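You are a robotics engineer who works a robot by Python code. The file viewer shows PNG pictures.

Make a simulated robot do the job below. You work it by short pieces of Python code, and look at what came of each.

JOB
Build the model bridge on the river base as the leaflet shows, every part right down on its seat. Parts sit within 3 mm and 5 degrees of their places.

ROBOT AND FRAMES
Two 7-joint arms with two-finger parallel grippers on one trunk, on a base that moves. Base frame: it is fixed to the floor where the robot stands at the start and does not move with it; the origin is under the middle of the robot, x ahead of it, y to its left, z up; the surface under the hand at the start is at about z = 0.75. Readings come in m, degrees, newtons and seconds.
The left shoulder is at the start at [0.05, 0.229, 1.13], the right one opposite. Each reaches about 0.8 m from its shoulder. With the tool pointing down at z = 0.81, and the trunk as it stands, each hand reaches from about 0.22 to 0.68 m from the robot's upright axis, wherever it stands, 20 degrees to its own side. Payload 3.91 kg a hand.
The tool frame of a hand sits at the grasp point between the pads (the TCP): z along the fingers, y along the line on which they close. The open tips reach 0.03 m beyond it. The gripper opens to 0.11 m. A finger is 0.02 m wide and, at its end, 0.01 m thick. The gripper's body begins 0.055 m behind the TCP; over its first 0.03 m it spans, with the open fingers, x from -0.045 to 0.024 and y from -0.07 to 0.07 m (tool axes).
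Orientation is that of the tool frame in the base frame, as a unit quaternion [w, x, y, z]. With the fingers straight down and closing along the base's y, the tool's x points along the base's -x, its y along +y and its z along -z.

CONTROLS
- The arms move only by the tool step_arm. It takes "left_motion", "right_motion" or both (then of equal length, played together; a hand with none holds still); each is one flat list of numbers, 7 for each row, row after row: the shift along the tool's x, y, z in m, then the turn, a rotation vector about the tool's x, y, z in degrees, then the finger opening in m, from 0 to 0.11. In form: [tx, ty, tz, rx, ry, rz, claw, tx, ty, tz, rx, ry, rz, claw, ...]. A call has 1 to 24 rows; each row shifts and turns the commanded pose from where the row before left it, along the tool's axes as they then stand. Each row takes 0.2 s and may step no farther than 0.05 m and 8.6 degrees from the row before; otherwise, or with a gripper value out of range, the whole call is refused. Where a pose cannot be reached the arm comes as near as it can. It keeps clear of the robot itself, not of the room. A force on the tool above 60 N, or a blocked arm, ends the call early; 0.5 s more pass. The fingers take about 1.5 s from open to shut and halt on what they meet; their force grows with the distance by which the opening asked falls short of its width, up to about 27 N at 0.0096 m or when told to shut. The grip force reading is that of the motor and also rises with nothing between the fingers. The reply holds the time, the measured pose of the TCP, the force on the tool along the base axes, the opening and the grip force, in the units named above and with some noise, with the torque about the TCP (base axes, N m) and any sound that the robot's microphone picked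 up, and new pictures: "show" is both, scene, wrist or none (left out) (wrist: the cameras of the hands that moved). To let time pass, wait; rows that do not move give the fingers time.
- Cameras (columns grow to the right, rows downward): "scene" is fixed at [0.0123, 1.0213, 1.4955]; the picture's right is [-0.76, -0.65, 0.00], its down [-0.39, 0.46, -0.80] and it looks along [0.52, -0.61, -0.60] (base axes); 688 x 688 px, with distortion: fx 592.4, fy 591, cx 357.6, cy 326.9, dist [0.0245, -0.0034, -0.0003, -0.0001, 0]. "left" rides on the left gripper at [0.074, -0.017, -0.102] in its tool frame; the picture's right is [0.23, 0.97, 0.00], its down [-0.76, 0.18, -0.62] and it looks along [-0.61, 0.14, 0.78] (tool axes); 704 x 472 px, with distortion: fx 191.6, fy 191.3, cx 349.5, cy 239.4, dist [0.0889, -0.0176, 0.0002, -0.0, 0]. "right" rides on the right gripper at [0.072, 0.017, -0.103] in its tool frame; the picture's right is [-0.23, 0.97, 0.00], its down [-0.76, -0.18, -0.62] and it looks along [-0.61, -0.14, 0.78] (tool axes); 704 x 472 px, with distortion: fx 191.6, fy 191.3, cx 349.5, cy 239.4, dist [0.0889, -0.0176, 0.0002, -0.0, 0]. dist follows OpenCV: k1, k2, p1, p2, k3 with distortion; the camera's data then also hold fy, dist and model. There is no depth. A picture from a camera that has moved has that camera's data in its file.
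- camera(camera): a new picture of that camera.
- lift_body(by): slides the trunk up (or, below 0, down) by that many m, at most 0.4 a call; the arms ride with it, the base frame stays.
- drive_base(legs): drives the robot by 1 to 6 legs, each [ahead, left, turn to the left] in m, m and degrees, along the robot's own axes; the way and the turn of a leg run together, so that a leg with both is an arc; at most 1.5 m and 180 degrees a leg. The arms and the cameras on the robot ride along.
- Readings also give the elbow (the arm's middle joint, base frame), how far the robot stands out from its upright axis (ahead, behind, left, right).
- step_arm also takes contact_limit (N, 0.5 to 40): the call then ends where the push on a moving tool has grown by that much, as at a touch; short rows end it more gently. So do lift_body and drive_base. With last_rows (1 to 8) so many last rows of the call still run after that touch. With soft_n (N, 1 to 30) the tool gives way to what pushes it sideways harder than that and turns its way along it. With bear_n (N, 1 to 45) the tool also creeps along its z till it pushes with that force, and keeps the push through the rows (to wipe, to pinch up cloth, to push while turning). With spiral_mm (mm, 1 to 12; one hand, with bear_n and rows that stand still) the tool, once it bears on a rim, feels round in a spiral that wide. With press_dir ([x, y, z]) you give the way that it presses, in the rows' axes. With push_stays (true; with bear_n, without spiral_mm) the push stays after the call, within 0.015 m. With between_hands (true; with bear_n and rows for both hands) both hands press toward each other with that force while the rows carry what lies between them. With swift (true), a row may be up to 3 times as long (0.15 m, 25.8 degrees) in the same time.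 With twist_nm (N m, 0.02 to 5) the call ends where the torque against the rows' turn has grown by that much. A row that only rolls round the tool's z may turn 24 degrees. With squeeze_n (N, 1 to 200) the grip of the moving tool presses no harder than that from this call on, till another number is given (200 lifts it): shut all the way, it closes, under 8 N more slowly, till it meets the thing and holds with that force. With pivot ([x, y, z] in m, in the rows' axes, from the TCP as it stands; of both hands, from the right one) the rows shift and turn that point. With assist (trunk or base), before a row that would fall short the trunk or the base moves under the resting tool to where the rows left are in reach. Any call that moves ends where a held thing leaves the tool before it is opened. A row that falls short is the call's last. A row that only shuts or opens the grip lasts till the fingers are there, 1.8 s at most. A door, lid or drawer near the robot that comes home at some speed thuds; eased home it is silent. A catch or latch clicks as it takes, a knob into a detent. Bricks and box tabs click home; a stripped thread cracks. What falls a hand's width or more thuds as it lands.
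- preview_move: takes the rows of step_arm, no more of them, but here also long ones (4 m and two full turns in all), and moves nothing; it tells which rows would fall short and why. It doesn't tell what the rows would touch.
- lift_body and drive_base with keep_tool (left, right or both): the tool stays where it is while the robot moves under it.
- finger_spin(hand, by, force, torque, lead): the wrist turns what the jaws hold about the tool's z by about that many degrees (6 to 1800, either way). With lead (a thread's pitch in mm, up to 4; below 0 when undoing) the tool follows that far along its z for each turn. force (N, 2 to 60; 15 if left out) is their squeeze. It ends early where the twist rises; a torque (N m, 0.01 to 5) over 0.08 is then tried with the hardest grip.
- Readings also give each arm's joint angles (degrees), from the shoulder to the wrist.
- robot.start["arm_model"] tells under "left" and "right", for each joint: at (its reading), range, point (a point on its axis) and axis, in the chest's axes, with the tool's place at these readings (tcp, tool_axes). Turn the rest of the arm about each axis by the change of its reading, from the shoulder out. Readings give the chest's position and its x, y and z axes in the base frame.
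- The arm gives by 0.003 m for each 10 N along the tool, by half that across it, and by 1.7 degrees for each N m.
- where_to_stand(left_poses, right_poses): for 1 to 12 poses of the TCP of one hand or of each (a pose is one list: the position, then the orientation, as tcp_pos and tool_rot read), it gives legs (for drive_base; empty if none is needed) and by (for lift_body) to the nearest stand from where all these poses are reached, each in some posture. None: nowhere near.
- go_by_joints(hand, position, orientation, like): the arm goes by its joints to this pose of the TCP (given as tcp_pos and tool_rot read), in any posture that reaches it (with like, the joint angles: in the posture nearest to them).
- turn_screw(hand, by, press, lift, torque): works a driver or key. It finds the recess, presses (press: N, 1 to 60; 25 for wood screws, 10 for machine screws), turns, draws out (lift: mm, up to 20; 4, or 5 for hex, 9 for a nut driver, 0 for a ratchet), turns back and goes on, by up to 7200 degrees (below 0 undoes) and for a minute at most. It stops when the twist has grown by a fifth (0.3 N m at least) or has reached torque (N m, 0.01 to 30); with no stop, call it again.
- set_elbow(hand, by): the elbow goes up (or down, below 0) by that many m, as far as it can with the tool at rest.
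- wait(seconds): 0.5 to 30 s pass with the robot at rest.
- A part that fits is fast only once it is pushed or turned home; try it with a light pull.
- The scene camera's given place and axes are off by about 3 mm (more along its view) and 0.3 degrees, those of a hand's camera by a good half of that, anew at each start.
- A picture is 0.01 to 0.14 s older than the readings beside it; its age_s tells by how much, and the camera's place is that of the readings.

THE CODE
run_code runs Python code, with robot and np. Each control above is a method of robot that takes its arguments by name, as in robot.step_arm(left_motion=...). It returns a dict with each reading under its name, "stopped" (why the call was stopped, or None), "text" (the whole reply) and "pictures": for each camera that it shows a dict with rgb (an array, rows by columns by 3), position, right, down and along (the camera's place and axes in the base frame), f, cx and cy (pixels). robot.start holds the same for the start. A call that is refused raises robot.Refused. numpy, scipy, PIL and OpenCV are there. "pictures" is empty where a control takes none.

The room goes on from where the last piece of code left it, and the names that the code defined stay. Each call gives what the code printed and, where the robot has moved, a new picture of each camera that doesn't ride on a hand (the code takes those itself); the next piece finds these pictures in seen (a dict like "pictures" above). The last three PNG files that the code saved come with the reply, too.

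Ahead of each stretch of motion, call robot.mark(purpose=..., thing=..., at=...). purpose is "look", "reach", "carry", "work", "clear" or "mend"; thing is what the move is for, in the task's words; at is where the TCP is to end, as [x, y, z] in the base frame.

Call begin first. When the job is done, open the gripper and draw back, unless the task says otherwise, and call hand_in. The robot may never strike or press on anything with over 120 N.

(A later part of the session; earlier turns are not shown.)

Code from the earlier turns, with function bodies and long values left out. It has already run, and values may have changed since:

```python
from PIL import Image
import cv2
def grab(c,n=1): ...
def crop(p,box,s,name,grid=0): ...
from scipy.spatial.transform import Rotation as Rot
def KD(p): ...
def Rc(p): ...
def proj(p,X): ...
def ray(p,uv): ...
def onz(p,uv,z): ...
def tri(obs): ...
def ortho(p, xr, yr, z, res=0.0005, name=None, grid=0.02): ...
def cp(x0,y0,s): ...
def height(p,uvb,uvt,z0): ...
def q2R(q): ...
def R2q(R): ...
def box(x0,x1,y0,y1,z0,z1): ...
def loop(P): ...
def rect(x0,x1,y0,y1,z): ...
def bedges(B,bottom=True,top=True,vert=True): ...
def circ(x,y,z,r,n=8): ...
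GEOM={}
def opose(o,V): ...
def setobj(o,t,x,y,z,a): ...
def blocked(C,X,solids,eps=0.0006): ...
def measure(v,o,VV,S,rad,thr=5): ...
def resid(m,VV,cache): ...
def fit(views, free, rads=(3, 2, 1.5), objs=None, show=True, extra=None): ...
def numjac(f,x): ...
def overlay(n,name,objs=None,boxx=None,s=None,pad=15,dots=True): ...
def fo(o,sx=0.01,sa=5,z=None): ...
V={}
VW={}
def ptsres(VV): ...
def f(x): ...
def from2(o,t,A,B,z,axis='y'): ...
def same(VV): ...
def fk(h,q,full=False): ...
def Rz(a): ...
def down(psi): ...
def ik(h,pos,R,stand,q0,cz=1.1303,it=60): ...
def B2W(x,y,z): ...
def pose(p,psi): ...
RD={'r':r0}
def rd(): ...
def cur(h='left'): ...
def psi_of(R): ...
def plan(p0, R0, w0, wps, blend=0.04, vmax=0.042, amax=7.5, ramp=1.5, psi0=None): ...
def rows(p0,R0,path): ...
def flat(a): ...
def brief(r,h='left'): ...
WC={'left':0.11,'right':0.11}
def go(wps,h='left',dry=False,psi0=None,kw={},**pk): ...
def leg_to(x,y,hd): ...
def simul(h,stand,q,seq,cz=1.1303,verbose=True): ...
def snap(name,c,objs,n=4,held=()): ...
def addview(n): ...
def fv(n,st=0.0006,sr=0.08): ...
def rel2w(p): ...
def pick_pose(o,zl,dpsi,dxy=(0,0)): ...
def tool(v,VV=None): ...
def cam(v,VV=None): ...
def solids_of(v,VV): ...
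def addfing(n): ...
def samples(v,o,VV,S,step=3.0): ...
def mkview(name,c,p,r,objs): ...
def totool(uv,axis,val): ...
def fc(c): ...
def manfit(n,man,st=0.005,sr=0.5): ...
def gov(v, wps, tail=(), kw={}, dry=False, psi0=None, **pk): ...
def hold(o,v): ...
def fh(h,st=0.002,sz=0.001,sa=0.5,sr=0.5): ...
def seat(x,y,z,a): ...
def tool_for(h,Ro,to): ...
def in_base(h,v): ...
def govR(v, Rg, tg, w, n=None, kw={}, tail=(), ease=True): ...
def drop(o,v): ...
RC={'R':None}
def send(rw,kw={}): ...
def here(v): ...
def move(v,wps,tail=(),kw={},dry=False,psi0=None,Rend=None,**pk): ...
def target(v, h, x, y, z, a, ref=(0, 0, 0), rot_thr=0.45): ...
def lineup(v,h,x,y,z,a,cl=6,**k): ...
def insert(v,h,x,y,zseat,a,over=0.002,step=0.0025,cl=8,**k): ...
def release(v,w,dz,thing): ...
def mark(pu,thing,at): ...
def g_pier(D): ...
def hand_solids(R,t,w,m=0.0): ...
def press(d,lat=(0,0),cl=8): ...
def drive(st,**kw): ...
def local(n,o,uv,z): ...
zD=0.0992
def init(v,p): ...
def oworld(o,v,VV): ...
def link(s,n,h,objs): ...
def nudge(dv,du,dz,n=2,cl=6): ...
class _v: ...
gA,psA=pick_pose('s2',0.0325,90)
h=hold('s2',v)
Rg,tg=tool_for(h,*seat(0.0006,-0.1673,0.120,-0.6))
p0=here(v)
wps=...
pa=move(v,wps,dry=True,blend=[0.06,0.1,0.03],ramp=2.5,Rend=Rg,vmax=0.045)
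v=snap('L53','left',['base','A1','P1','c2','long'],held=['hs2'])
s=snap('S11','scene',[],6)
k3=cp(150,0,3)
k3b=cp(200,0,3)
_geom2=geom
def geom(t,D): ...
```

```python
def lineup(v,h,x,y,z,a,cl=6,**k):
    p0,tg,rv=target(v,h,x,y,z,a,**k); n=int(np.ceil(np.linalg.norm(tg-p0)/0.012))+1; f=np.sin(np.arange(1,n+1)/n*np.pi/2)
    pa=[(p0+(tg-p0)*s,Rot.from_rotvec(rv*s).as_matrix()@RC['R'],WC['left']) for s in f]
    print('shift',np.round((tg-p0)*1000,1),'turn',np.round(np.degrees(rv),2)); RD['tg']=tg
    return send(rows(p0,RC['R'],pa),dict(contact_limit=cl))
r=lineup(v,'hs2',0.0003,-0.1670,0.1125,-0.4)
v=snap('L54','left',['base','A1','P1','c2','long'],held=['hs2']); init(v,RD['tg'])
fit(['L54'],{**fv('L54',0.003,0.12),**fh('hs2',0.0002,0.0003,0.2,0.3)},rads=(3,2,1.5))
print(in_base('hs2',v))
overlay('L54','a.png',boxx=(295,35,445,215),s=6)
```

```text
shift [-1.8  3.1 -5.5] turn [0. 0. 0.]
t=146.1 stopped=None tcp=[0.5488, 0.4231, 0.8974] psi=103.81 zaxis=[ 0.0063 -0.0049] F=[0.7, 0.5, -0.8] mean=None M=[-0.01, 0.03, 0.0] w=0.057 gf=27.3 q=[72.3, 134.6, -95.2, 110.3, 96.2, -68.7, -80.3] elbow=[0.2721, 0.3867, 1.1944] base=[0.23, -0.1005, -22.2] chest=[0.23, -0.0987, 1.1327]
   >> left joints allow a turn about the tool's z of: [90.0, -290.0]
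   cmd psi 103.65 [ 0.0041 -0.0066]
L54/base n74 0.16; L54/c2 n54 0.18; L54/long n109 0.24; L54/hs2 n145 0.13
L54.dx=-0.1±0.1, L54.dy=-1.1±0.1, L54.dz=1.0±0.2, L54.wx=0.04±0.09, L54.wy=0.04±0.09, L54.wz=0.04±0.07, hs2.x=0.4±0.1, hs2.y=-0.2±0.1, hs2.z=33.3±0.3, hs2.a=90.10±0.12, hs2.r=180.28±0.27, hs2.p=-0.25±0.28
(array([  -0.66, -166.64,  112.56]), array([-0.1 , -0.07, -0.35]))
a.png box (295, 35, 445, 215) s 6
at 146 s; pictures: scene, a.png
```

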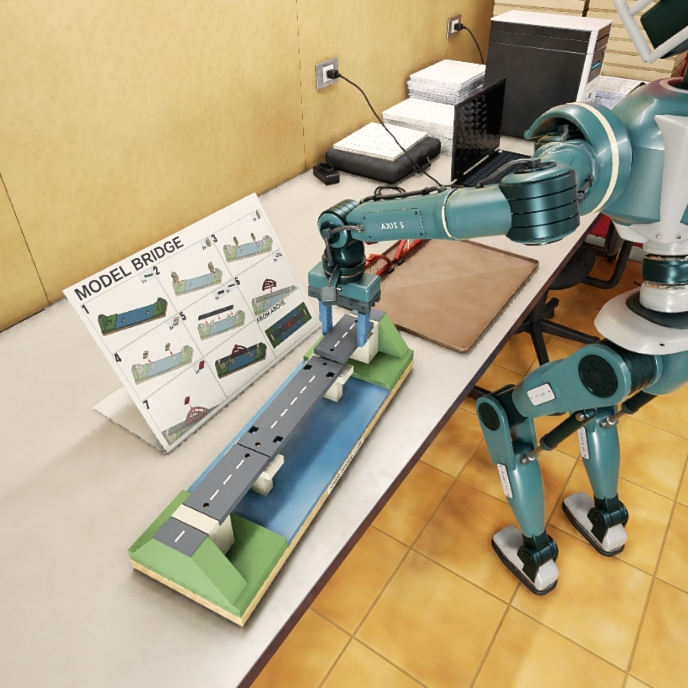

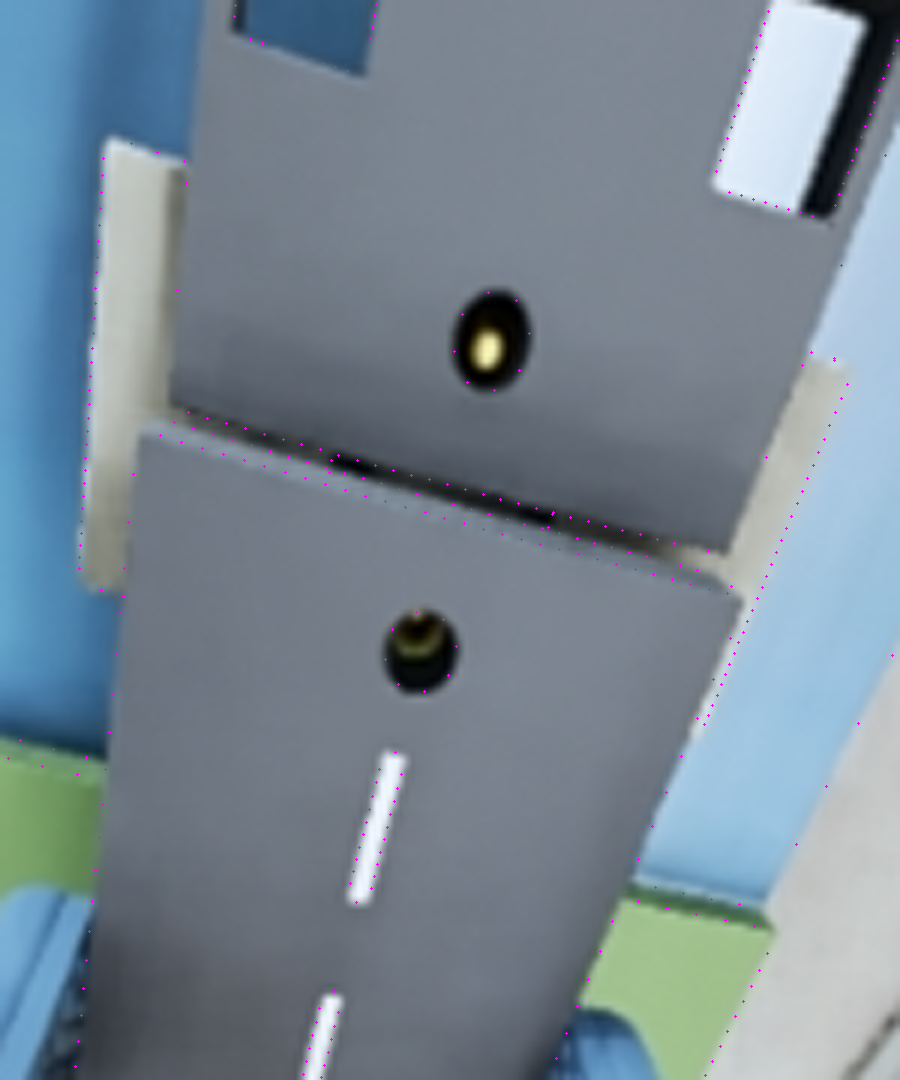

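```python
pb=tool(v)[1]
r=insert(v,'hs2',0.0,-0.1668,0.0991,-0.4,step=0.0025,over=0.0018,rot_thr=1)
v=snap('L55','left',['base','A1','P1','c2','long'],held=['hs2']); init(v,pb+[0.0007,0,-0.0135])
fit(['L55'],{**fv('L55',0.003,0.12),**fh('hs2',0.0002,0.0003,0.2,0.3)},rads=(3,2,1.5))
print(in_base('hs2',v))
overlay('L55','a.png',boxx=(290,35,445,275),s=4,dots=False)
s=snap('S12','scene',[],6); crop(s,(270,290,420,420),7,'b.png')
```

```text
shift [  0.7   0.  -15.3] turn [0. 0. 0.]
t=148.1 stopped=None tcp=[0.5519, 0.4231, 0.8837] psi=103.81 zaxis=[ 0.0063 -0.0049] F=[-0.2, -0.9, 2.1] mean=[-0.13, 0.53, 2.28] M=[-0.01, 0.08, -0.01] w=0.057 gf=26.6 q=[72.6, 133.4, -97.6, 109.8, 95.3, -66.7, -79.8] elbow=[0.2772, 0.3876, 1.1882] base=[0.23, -0.1005, -22.2] chest=[0.2299, -0.0989, 1.1328]
   >> left joints allow a turn about the tool's z of: [90.0, -250.0]
   cmd psi 103.65 [ 0.0041 -0.0066]
L55/base n76 0.10; L55/c2 n61 0.14; L55/long n115 0.21; L55/hs2 n143 0.13
L55.dx=0.0±0.1, L55.dy=-0.2±0.1, L55.dz=0.9±0.2, L55.wx=0.01±0.08, L55.wy=-0.00±0.08, L55.wz=0.06±0.06, hs2.x=0.4±0.1, hs2.y=-0.2±0.1, hs2.z=33.2±0.3, hs2.a=90.09±0.12, hs2.r=180.35±0.25, hs2.p=-0.28±0.28
(array([  -0.06, -167.37,   98.91]), array([ 0.01,  0.15, -0.35]))
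a.png box (290, 35, 445, 275) s 4
at 148 s; pictures: scene, a.png, b.png
```

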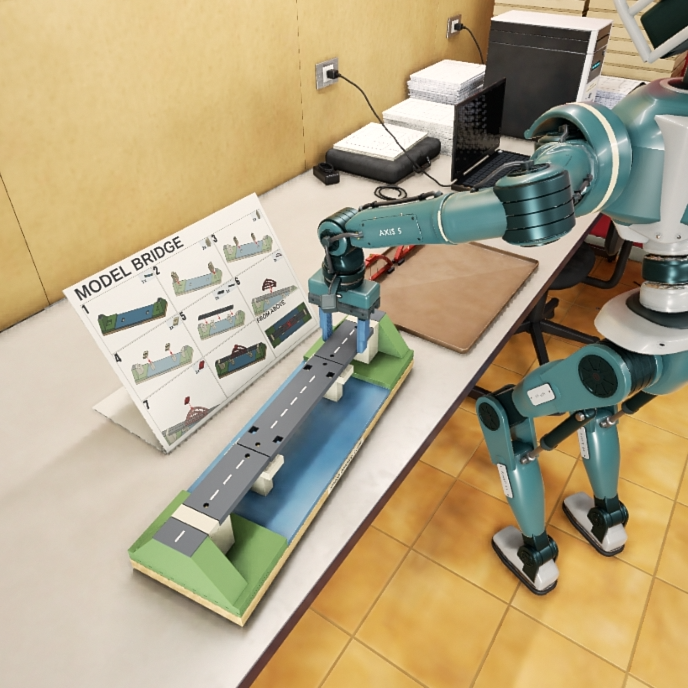

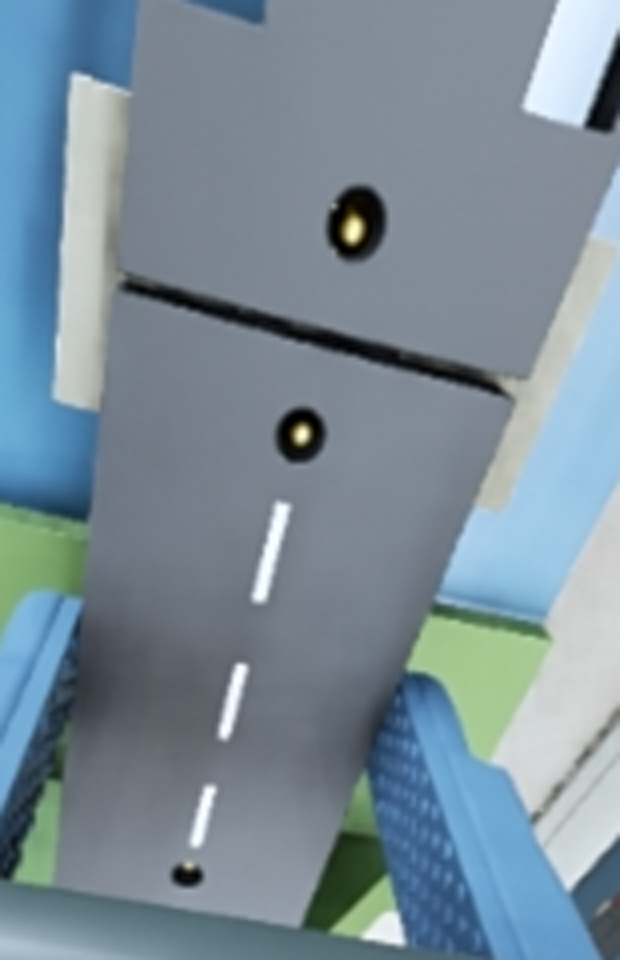

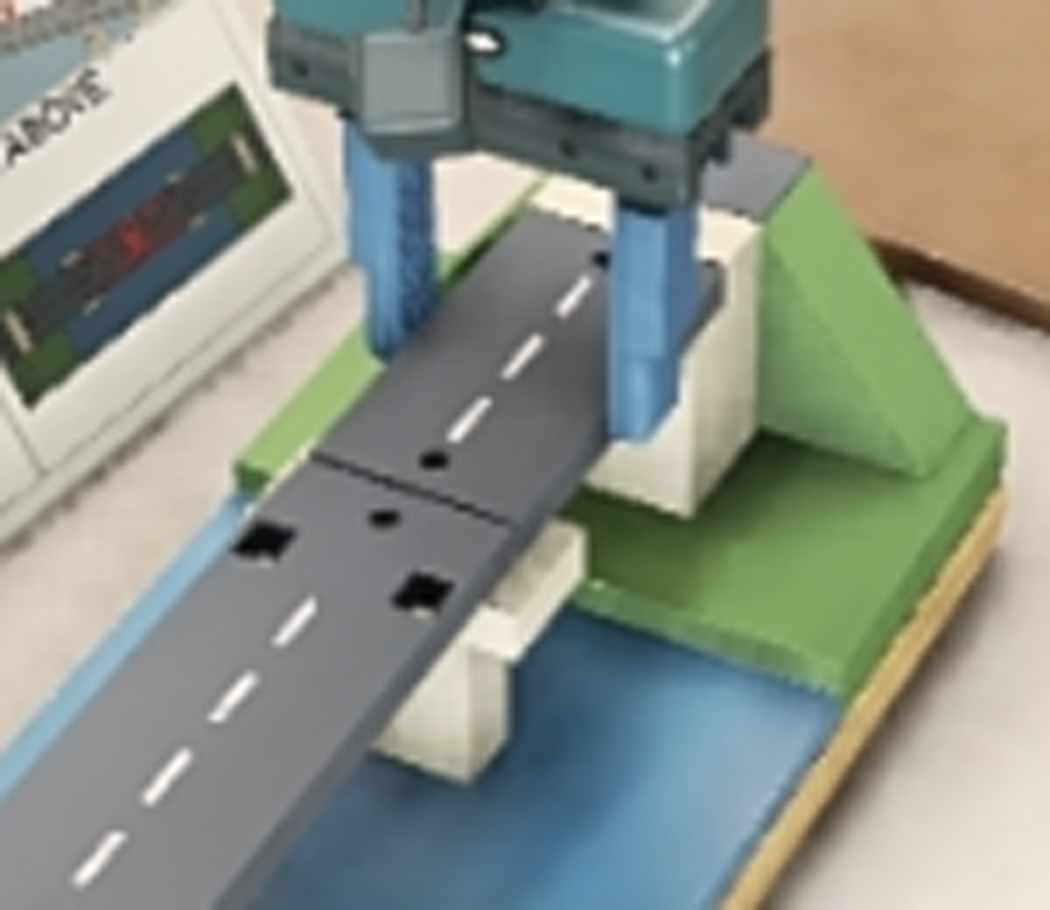

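```python
drop('s2',v); pb=tool(v)[1]
r=release(v,0.074,0.04,'second short deck')
v=snap('L56','left',['base','A1','P1','c2','long','s2']); init(v,pb+[0,0,0.039])
fit(['L56'],{**fv('L56',0.003,0.12)},objs=['base','long','c2'],rads=(4,3,2))
fit(['L56'],{**fv('L56',0.003,0.12),**fo('s2',0.001,0.5,0.001),'s2.r':0.5},rads=(2,1.5)); print(in_base('s2',v))
def side(n,c,a,off,name=None,res=0.0002,zr=(-0.005,0.095),yr=0.105):
    ys=np.arange(yr,-yr,-res); zs_=np.arange(zr[1],zr[0],-res); Z,Y=np.meshgrid(zs_,ys,indexing='ij')
    X=np.stack([np.full_like(Y,off),Y,Z],-1)@Rz(a).T+np.array(c); uv=proj(cam(VW[n]),X).astype(np.float32)
    im=cv2.remap(VW[n]['rgb'],uv[...,0],uv[...,1],cv2.INTER_CUBIC)
    for y in range(-100,101,10):
        for z in range(0,91,10): cv2.circle(im,(int(round((yr-y/1000)/res)),int(round((zr[1]-z/1000)/res))),1,(0,255,255),-1)
        cv2.putText(im,str(y),(int((yr-y/1000)/res)-12,im.shape[0]-4),0,0.4,(0,255,255),1)
    for z in range(0,91,10): cv2.putText(im,str(z),(2,int((zr[1]-z/1000)/res)+4),0,0.4,(0,255,255),1)
    return im
ar1=[0.7368,0.1278,0.7563]; ar2=[0.7620,-0.0735,0.7563]
Image.fromarray(np.r_[side('L51',ar2,7.2,-0.006),side('L26',ar2,7.2,-0.006)]).save('a.png')
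Image.fromarray(np.r_[side('L37',ar1,7.2,-0.006),side('L32',ar1,7.2,-0.006)]).save('b.png')
Image.fromarray(np.r_[side('L14',ar1,7.2,-0.006),side('L43',ar1,7.2,-0.006)]).save('c.png')
```

```text
t=149.9 stopped=None tcp=[0.5502, 0.423, 0.9204] psi=103.81 zaxis=[ 0.0063 -0.0049] F=[-0.6, 0.0, 0.1] mean=None M=[0.01, 0.03, -0.02] w=0.0741 gf=0.0 q=[73.0, 135.7, -91.5, 110.6, 97.3, -73.0, -80.6] elbow=[0.2644, 0.3846, 1.1983] base=[0.23, -0.1005, -22.2] chest=[0.2294, -0.0979, 1.1351]
   >> left joints allow a turn about the tool's z of: [90.0, -290.0]
   cmd psi 103.65 [ 0.0041 -0.0066]
L56/base n98 0.15; L56/c2 n50 0.23; L56/long n101 0.14
L56.dx=0.3±0.2, L56.dy=-0.4±0.1, L56.dz=-0.0±0.2, L56.wx=0.02±0.09, L56.wy=0.04±0.09, L56.wz=-0.01±0.07
L56/base n98 0.16; L56/A1 n21 0.29; L56/c2 n50 0.25; L56/long n102 0.16; L56/s2 n173 0.18
L56.dx=0.2±0.2, L56.dy=-0.4±0.1, L56.dz=-0.3±0.2, L56.wx=0.06±0.09, L56.wy=0.03±0.09, L56.wz=-0.04±0.06, s2.x=552.0±0.2, s2.y=421.0±0.2, s2.a=13.83±0.17, s2.z=851.5±0.5, s2.r=-0.85±0.35
(array([   0.01, -167.65,   99.45]), array([-0.85,  0.  , -0.34]))
at 150 s; pictures: scene, a.png, b.png, c.png
```

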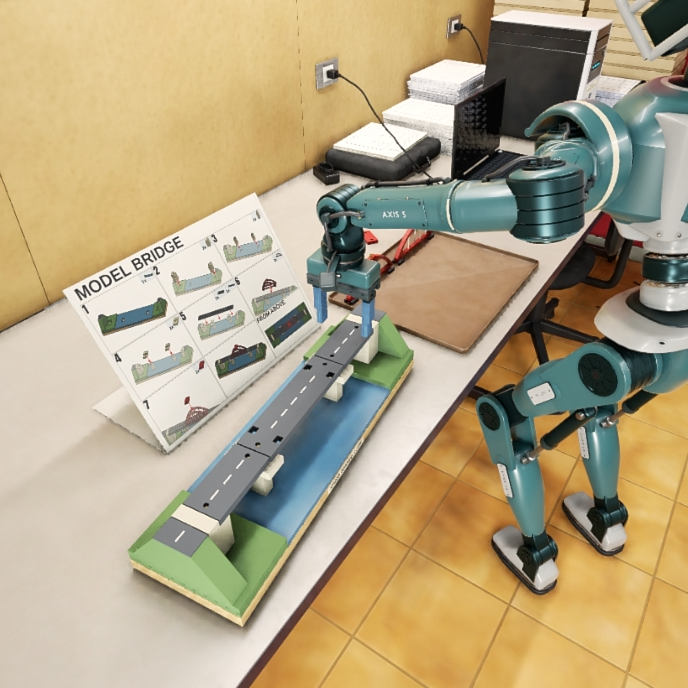

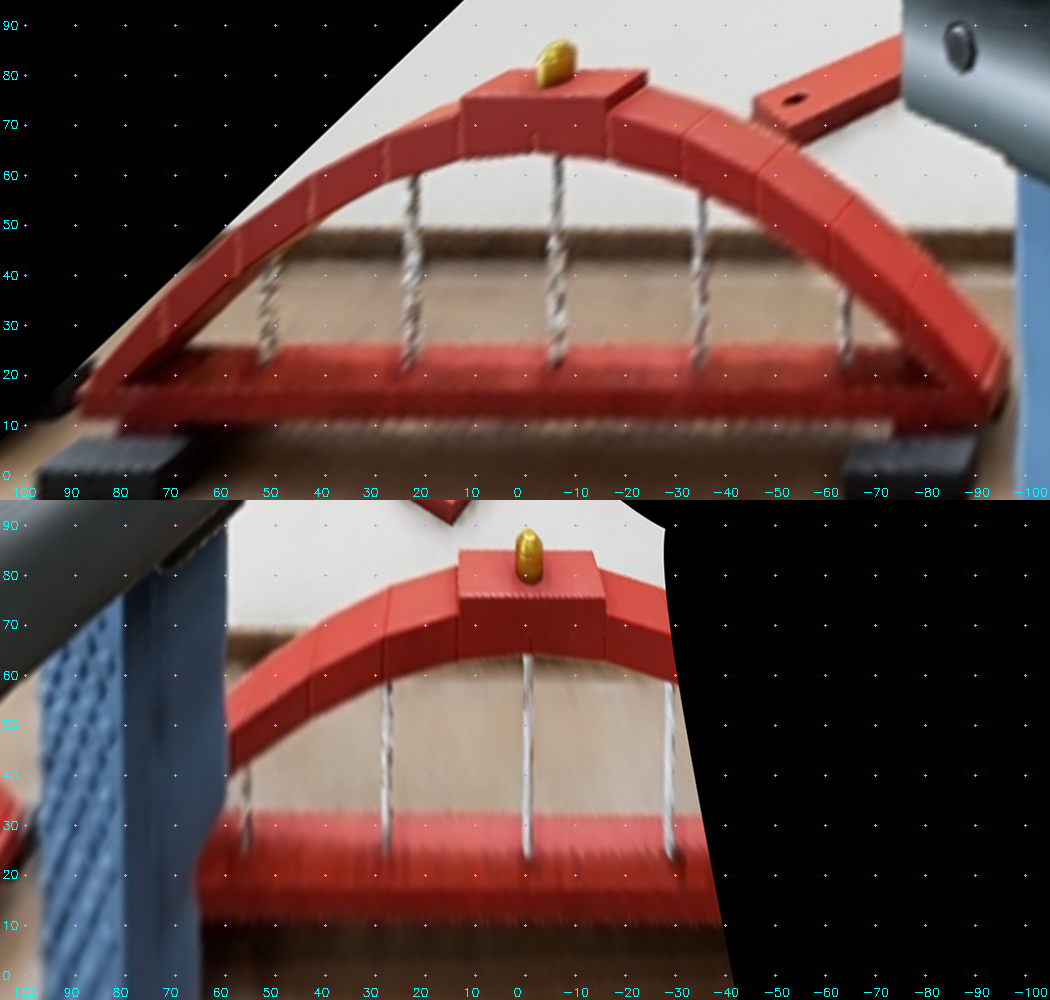

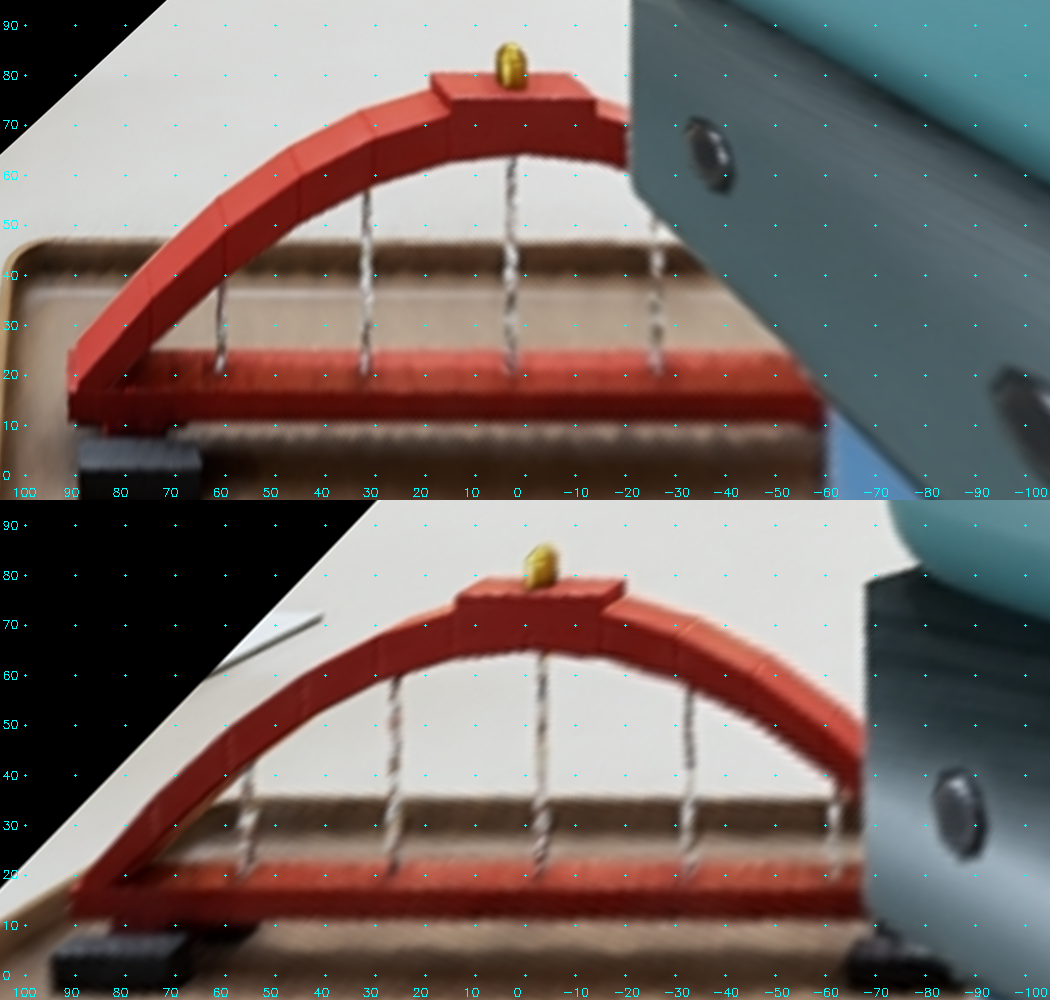

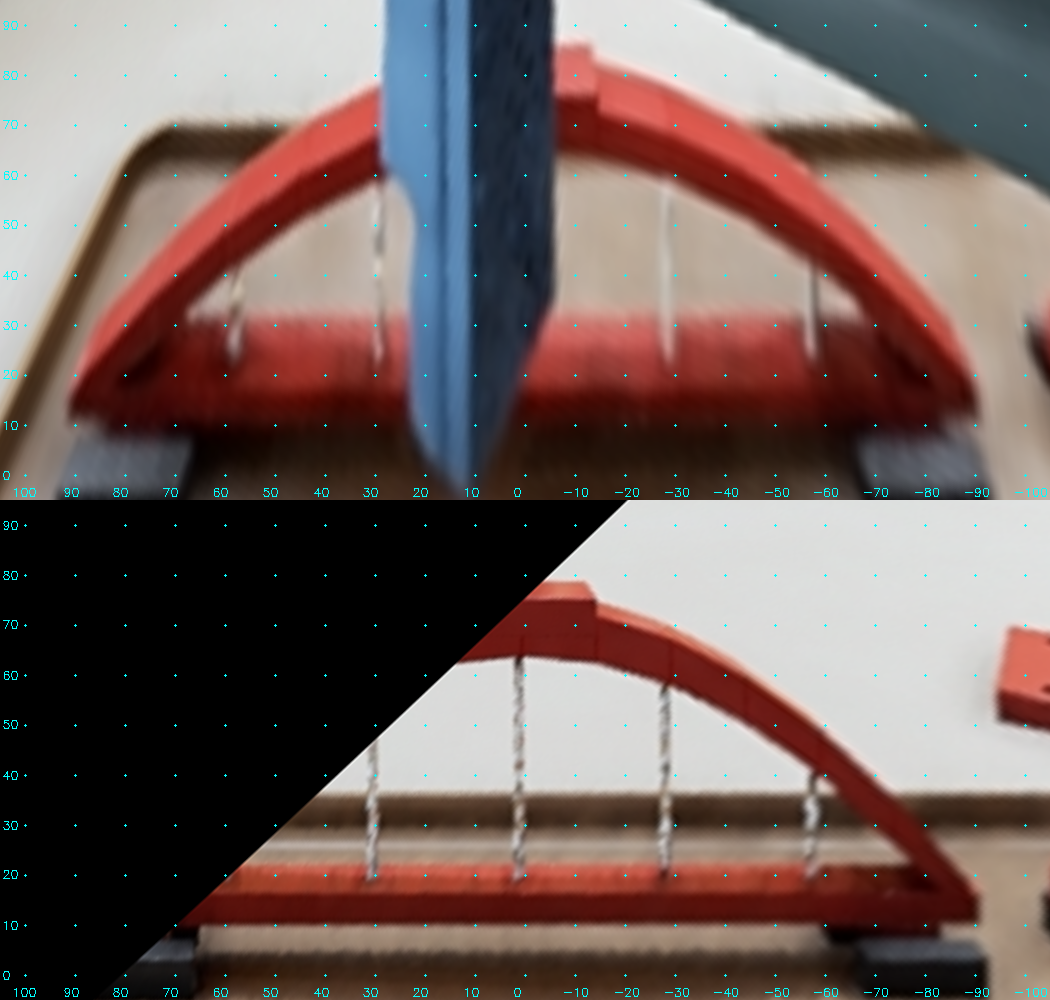

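```python
s1=open('lib1.py').read(); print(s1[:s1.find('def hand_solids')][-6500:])
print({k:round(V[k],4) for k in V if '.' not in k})
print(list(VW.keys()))
S13=snap('S13','scene',['base'],n=6)
Image.fromarray(cv2.resize(S13['rgb'],None,fx=1.5,fy=1.5,interpolation=cv2.INTER_CUBIC)).save('a.png')
Image.fromarray(cv2.resize(v['rgb'],None,fx=2,fy=2,interpolation=cv2.INTER_CUBIC)).save('b.png')
```

```text
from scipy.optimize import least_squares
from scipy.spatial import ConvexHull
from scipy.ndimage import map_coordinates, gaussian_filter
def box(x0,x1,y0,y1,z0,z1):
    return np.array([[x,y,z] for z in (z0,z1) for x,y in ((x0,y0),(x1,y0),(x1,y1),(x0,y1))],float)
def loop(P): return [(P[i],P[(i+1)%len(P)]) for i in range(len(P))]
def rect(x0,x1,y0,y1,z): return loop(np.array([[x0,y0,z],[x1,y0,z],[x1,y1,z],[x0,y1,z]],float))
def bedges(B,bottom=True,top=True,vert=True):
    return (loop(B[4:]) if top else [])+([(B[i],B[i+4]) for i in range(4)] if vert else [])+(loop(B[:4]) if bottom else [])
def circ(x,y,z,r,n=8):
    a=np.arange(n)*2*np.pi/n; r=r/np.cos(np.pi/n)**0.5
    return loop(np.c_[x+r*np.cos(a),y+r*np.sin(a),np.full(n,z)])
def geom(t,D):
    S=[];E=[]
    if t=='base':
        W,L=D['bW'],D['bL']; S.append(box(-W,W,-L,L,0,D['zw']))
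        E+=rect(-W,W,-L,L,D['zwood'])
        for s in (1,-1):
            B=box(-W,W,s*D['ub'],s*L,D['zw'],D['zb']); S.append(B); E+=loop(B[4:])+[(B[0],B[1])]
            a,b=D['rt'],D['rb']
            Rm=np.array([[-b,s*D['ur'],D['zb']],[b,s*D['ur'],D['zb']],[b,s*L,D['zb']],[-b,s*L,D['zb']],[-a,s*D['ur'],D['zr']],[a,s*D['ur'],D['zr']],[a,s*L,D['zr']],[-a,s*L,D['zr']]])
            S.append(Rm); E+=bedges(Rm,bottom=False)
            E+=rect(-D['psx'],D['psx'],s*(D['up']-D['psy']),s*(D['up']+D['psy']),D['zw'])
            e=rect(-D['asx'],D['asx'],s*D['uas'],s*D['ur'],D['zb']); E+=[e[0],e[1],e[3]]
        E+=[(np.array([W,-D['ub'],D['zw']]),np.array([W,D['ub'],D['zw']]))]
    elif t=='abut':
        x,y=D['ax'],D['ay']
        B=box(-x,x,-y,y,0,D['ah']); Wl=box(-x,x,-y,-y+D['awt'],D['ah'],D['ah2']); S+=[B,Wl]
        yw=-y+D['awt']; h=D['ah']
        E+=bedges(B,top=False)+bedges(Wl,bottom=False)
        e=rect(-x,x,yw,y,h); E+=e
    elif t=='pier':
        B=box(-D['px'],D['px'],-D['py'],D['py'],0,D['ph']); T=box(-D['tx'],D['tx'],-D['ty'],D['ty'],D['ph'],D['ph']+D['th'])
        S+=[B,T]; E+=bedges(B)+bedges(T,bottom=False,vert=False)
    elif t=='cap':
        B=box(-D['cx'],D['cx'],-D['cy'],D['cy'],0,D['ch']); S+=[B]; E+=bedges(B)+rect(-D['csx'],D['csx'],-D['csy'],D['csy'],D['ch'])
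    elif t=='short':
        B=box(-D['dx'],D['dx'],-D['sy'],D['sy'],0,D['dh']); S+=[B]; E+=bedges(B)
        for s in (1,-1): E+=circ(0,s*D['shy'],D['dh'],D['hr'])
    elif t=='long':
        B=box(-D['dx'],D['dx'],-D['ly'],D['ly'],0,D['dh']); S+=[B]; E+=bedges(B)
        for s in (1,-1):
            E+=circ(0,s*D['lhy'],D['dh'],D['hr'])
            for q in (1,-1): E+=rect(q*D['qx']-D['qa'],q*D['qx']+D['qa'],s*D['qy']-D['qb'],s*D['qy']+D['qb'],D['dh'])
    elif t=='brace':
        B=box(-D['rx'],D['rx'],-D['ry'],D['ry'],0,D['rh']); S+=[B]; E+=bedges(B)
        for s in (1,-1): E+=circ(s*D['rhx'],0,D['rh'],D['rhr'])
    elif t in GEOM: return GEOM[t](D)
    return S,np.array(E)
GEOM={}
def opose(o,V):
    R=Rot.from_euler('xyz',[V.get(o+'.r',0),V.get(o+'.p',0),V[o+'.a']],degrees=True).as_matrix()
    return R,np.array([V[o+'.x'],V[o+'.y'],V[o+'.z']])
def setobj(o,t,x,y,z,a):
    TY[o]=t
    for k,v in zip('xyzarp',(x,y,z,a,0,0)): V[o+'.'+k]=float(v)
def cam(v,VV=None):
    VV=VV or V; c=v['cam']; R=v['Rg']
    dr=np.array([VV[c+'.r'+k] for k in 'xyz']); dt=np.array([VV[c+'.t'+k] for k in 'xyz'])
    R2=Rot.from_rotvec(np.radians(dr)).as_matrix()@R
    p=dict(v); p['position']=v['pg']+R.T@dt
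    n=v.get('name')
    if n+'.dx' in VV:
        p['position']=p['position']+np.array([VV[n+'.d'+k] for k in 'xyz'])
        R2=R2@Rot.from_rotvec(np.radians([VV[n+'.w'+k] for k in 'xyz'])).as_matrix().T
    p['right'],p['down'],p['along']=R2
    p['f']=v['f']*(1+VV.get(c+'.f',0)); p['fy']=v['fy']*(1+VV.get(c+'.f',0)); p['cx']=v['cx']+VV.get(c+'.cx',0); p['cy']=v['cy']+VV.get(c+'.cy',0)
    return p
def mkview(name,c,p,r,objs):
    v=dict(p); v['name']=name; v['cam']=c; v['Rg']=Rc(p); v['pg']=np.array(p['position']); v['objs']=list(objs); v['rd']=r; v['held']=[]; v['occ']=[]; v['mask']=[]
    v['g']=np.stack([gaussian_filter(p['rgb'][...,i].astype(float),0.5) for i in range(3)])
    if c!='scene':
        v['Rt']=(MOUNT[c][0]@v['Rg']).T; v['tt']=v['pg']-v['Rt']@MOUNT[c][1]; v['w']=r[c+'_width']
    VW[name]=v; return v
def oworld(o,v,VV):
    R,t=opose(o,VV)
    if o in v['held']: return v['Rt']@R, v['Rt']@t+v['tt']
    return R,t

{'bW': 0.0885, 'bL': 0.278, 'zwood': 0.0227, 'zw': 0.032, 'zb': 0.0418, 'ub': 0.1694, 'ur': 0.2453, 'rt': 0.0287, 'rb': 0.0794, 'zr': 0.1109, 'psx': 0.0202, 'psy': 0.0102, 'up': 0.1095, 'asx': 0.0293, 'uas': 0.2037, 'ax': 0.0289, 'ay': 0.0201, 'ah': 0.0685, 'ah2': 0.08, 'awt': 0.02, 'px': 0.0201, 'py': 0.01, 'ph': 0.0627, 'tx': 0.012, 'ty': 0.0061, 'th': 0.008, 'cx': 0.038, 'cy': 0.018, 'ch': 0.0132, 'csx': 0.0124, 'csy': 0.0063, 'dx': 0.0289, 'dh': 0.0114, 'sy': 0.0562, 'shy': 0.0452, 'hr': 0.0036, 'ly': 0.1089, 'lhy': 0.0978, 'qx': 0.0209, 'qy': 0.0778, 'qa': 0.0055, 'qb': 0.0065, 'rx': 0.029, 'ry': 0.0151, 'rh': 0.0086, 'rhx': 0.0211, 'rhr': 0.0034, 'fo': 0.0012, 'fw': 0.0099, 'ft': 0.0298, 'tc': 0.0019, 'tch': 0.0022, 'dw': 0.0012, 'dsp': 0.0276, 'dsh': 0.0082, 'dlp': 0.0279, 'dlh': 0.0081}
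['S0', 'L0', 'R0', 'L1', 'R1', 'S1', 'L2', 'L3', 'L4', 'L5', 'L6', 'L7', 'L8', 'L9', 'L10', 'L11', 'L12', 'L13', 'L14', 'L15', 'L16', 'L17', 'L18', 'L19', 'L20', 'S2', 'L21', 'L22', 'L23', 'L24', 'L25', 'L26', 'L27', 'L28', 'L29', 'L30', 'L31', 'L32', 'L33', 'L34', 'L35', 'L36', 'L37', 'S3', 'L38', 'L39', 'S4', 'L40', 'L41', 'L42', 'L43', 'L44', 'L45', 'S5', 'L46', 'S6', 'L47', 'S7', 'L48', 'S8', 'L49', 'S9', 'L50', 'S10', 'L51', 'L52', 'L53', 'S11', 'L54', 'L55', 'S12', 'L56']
at 150 s; pictures: a.png, b.png
```

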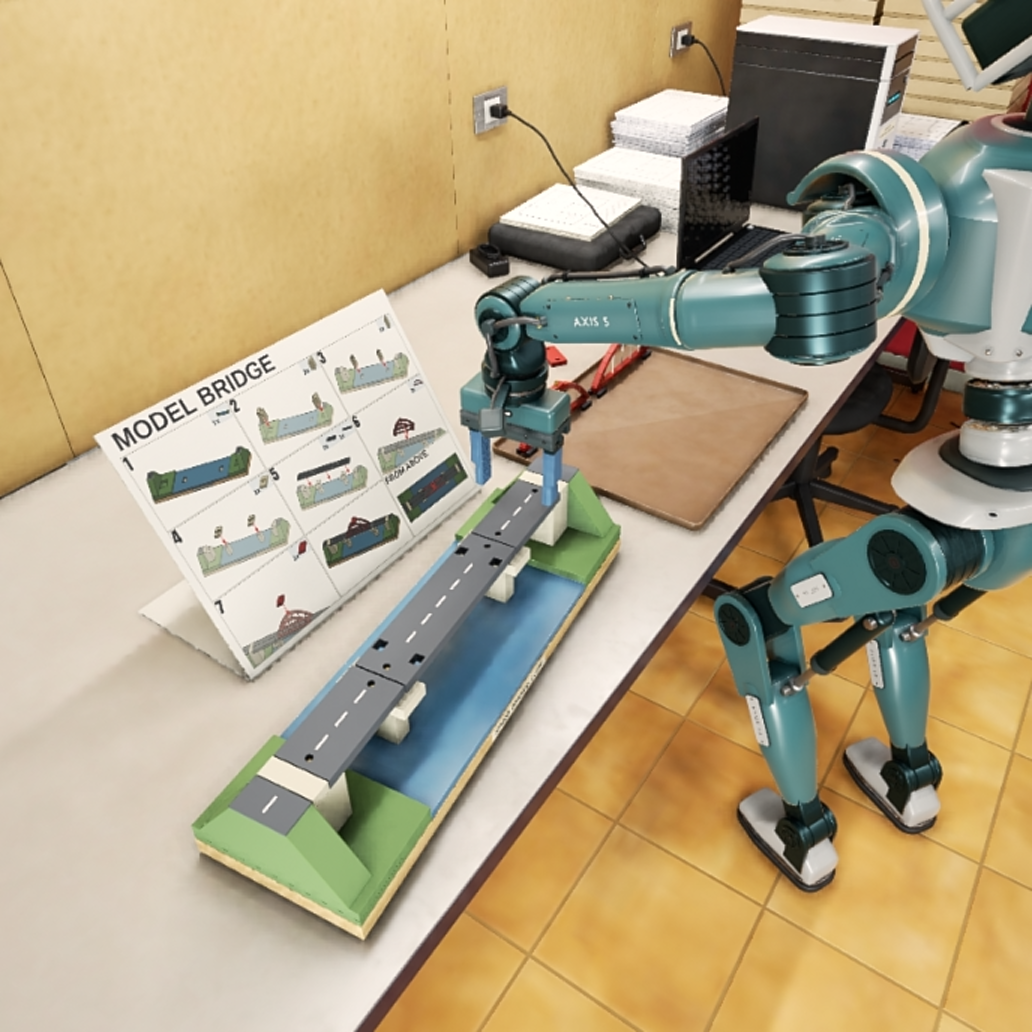

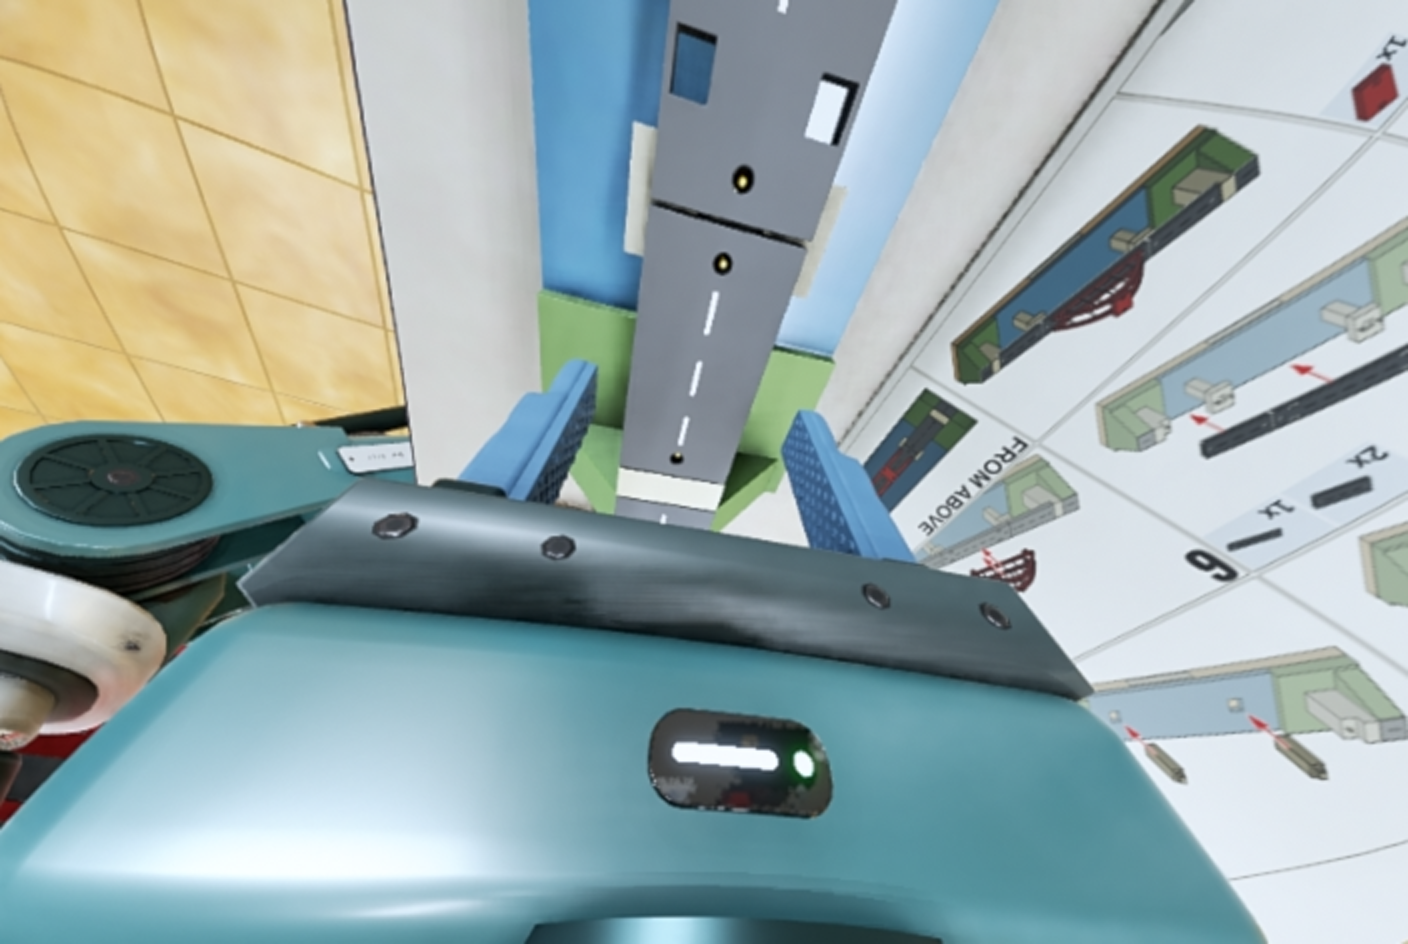

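```python
V.update(dict(Ax=0.006,Afx=0.005,Afy=0.006,Afu=0.0778,Az1=0.011,Az2=0.017,AL=0.0905,Acy=0.0145,Acz=0.0755,Acb=0.064,Acx=0.006,Arx=0.006,Apr=0.003,Aph=0.009))
OUT=[(0.0146,0.072),(0.029,0.068),(0.044,0.0605),(0.059,0.0495),(0.075,0.035),(0.090,0.017)]
INN=[(0.0146,0.063),(0.029,0.0585),(0.043,0.051),(0.057,0.041),(0.070,0.028),(0.079,0.017)]
for i,(y,z) in enumerate(OUT): V[f'Aoz{i}']=z
def garch(D):
    S=[];E=[]
    B=box(-D['Ax'],D['Ax'],-D['AL'],D['AL'],D['Az1'],D['Az2']); S.append(B); E+=bedges(B)
    for s in (1,-1):
        F=box(-D['Afx'],D['Afx'],s*D['Afu']-D['Afy'],s*D['Afu']+D['Afy'],0,D['Az1']); S.append(F); E+=bedges(F,top=False)
        for i in range(5):
            (y0,_),(y1,_)=OUT[i],OUT[i+1]; z0,z1=D[f'Aoz{i}'],D[f'Aoz{i+1}']; (a0,b0),(a1,b1)=INN[i],INN[i+1]
            S.append(np.array([[q*D['Arx'],s*y,z] for q in (1,-1) for y,z in ((y0,z0),(y1,z1),(a1,b1),(a0,b0))]))
            for q in (1,-1): E.append((np.array([q*D['Arx'],s*y0,z0]),np.array([q*D['Arx'],s*y1,z1])))
    C=box(-D['Acx'],D['Acx'],-D['Acy'],D['Acy'],D['Acb'],D['Acz']); S.append(C); E+=loop(C[4:])
    r=D['Apr']*0.9; S.append(box(-r,r,-r,r,D['Acz'],D['Acz']+D['Aph']*0.8))
    return S,np.array(E)
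GEOM['arch']=garch
setobj('a1','arch',0.7368,0.1278,0.7563,7.2); setobj('a2','arch',0.7620,-0.075,0.7563,7.2)
for n,w_ in VW.items():
    if w_['cam']=='scene': continue
    p=cam(w_); res=[]
    for o in ('a1','a2'):
        R,t=opose(o,V); X=np.array([[0,-.09,.015],[0,0,.075],[0,.09,.015]])@R.T+t; uv=proj(p,X)
        ok=(uv[:,0]>0)&(uv[:,0]<704)&(uv[:,1]>0)&(uv[:,1]<300)
        res.append((int(ok.sum()),round(float(np.linalg.norm(p['position']-X[1])),3),np.round(R.T@(p['position']-t),2).tolist()))
    if max(r[0] for r in res)>=2: print(n,res)
```

```text
L0 [(3, 0.584, [-0.43, 0.23, 0.39]), (3, 0.691, [-0.43, 0.44, 0.39])]
R0 [(3, 0.531, [-0.4, -0.09, 0.41]), (3, 0.536, [-0.4, 0.12, 0.41])]
L1 [(3, 0.429, [-0.18, 0.22, 0.39]), (3, 0.563, [-0.18, 0.43, 0.39])]
R1 [(3, 0.412, [-0.22, -0.1, 0.41]), (3, 0.414, [-0.22, 0.11, 0.41])]
L2 [(3, 0.205, [0.07, 0.11, 0.23]), (1, 0.36, [0.07, 0.32, 0.23])]
L3 [(3, 0.161, [0.07, 0.11, 0.16]), (1, 0.338, [0.07, 0.32, 0.16])]
L14 [(3, 0.203, [-0.14, 0.0, 0.23]), (3, 0.29, [-0.14, 0.21, 0.23])]
L15 [(3, 0.156, [-0.13, 0.0, 0.16]), (1, 0.259, [-0.13, 0.21, 0.16])]
L26 [(1, 0.237, [-0.1, -0.19, 0.18]), (2, 0.145, [-0.1, 0.02, 0.18])]
L32 [(2, 0.347, [-0.29, -0.17, 0.18]), (0, 0.306, [-0.29, 0.04, 0.18])]
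L37 [(3, 0.222, [-0.18, 0.09, 0.17]), (0, 0.359, [-0.18, 0.3, 0.17])]
L51 [(0, 0.403, [-0.16, -0.36, 0.17]), (3, 0.239, [-0.16, -0.15, 0.17])]
at 150 s; pictures: none, as the robot has not moved
```

```python
for n,os_ in (('L2',['a1']),('L3',['a1']),('L14',['a1','a2']),('L15',['a1']),('L26',['a2']),('L37',['a1']),('L51',['a2'])):
    for o in os_:
        if o not in VW[n]['objs']: VW[n]['objs'].append(o)
overlay('L3','a.png',['a1']); overlay('L15','b.png',['a1']); overlay('L26','c.png',['a2'])
```

```text
a.png box (163, 72, 265, 246) s 5
b.png box (340, 192, 516, 285) s 7
c.png box (17, 0, 275, 219) s 4
at 150 s; pictures: a.png, b.png, c.png
```

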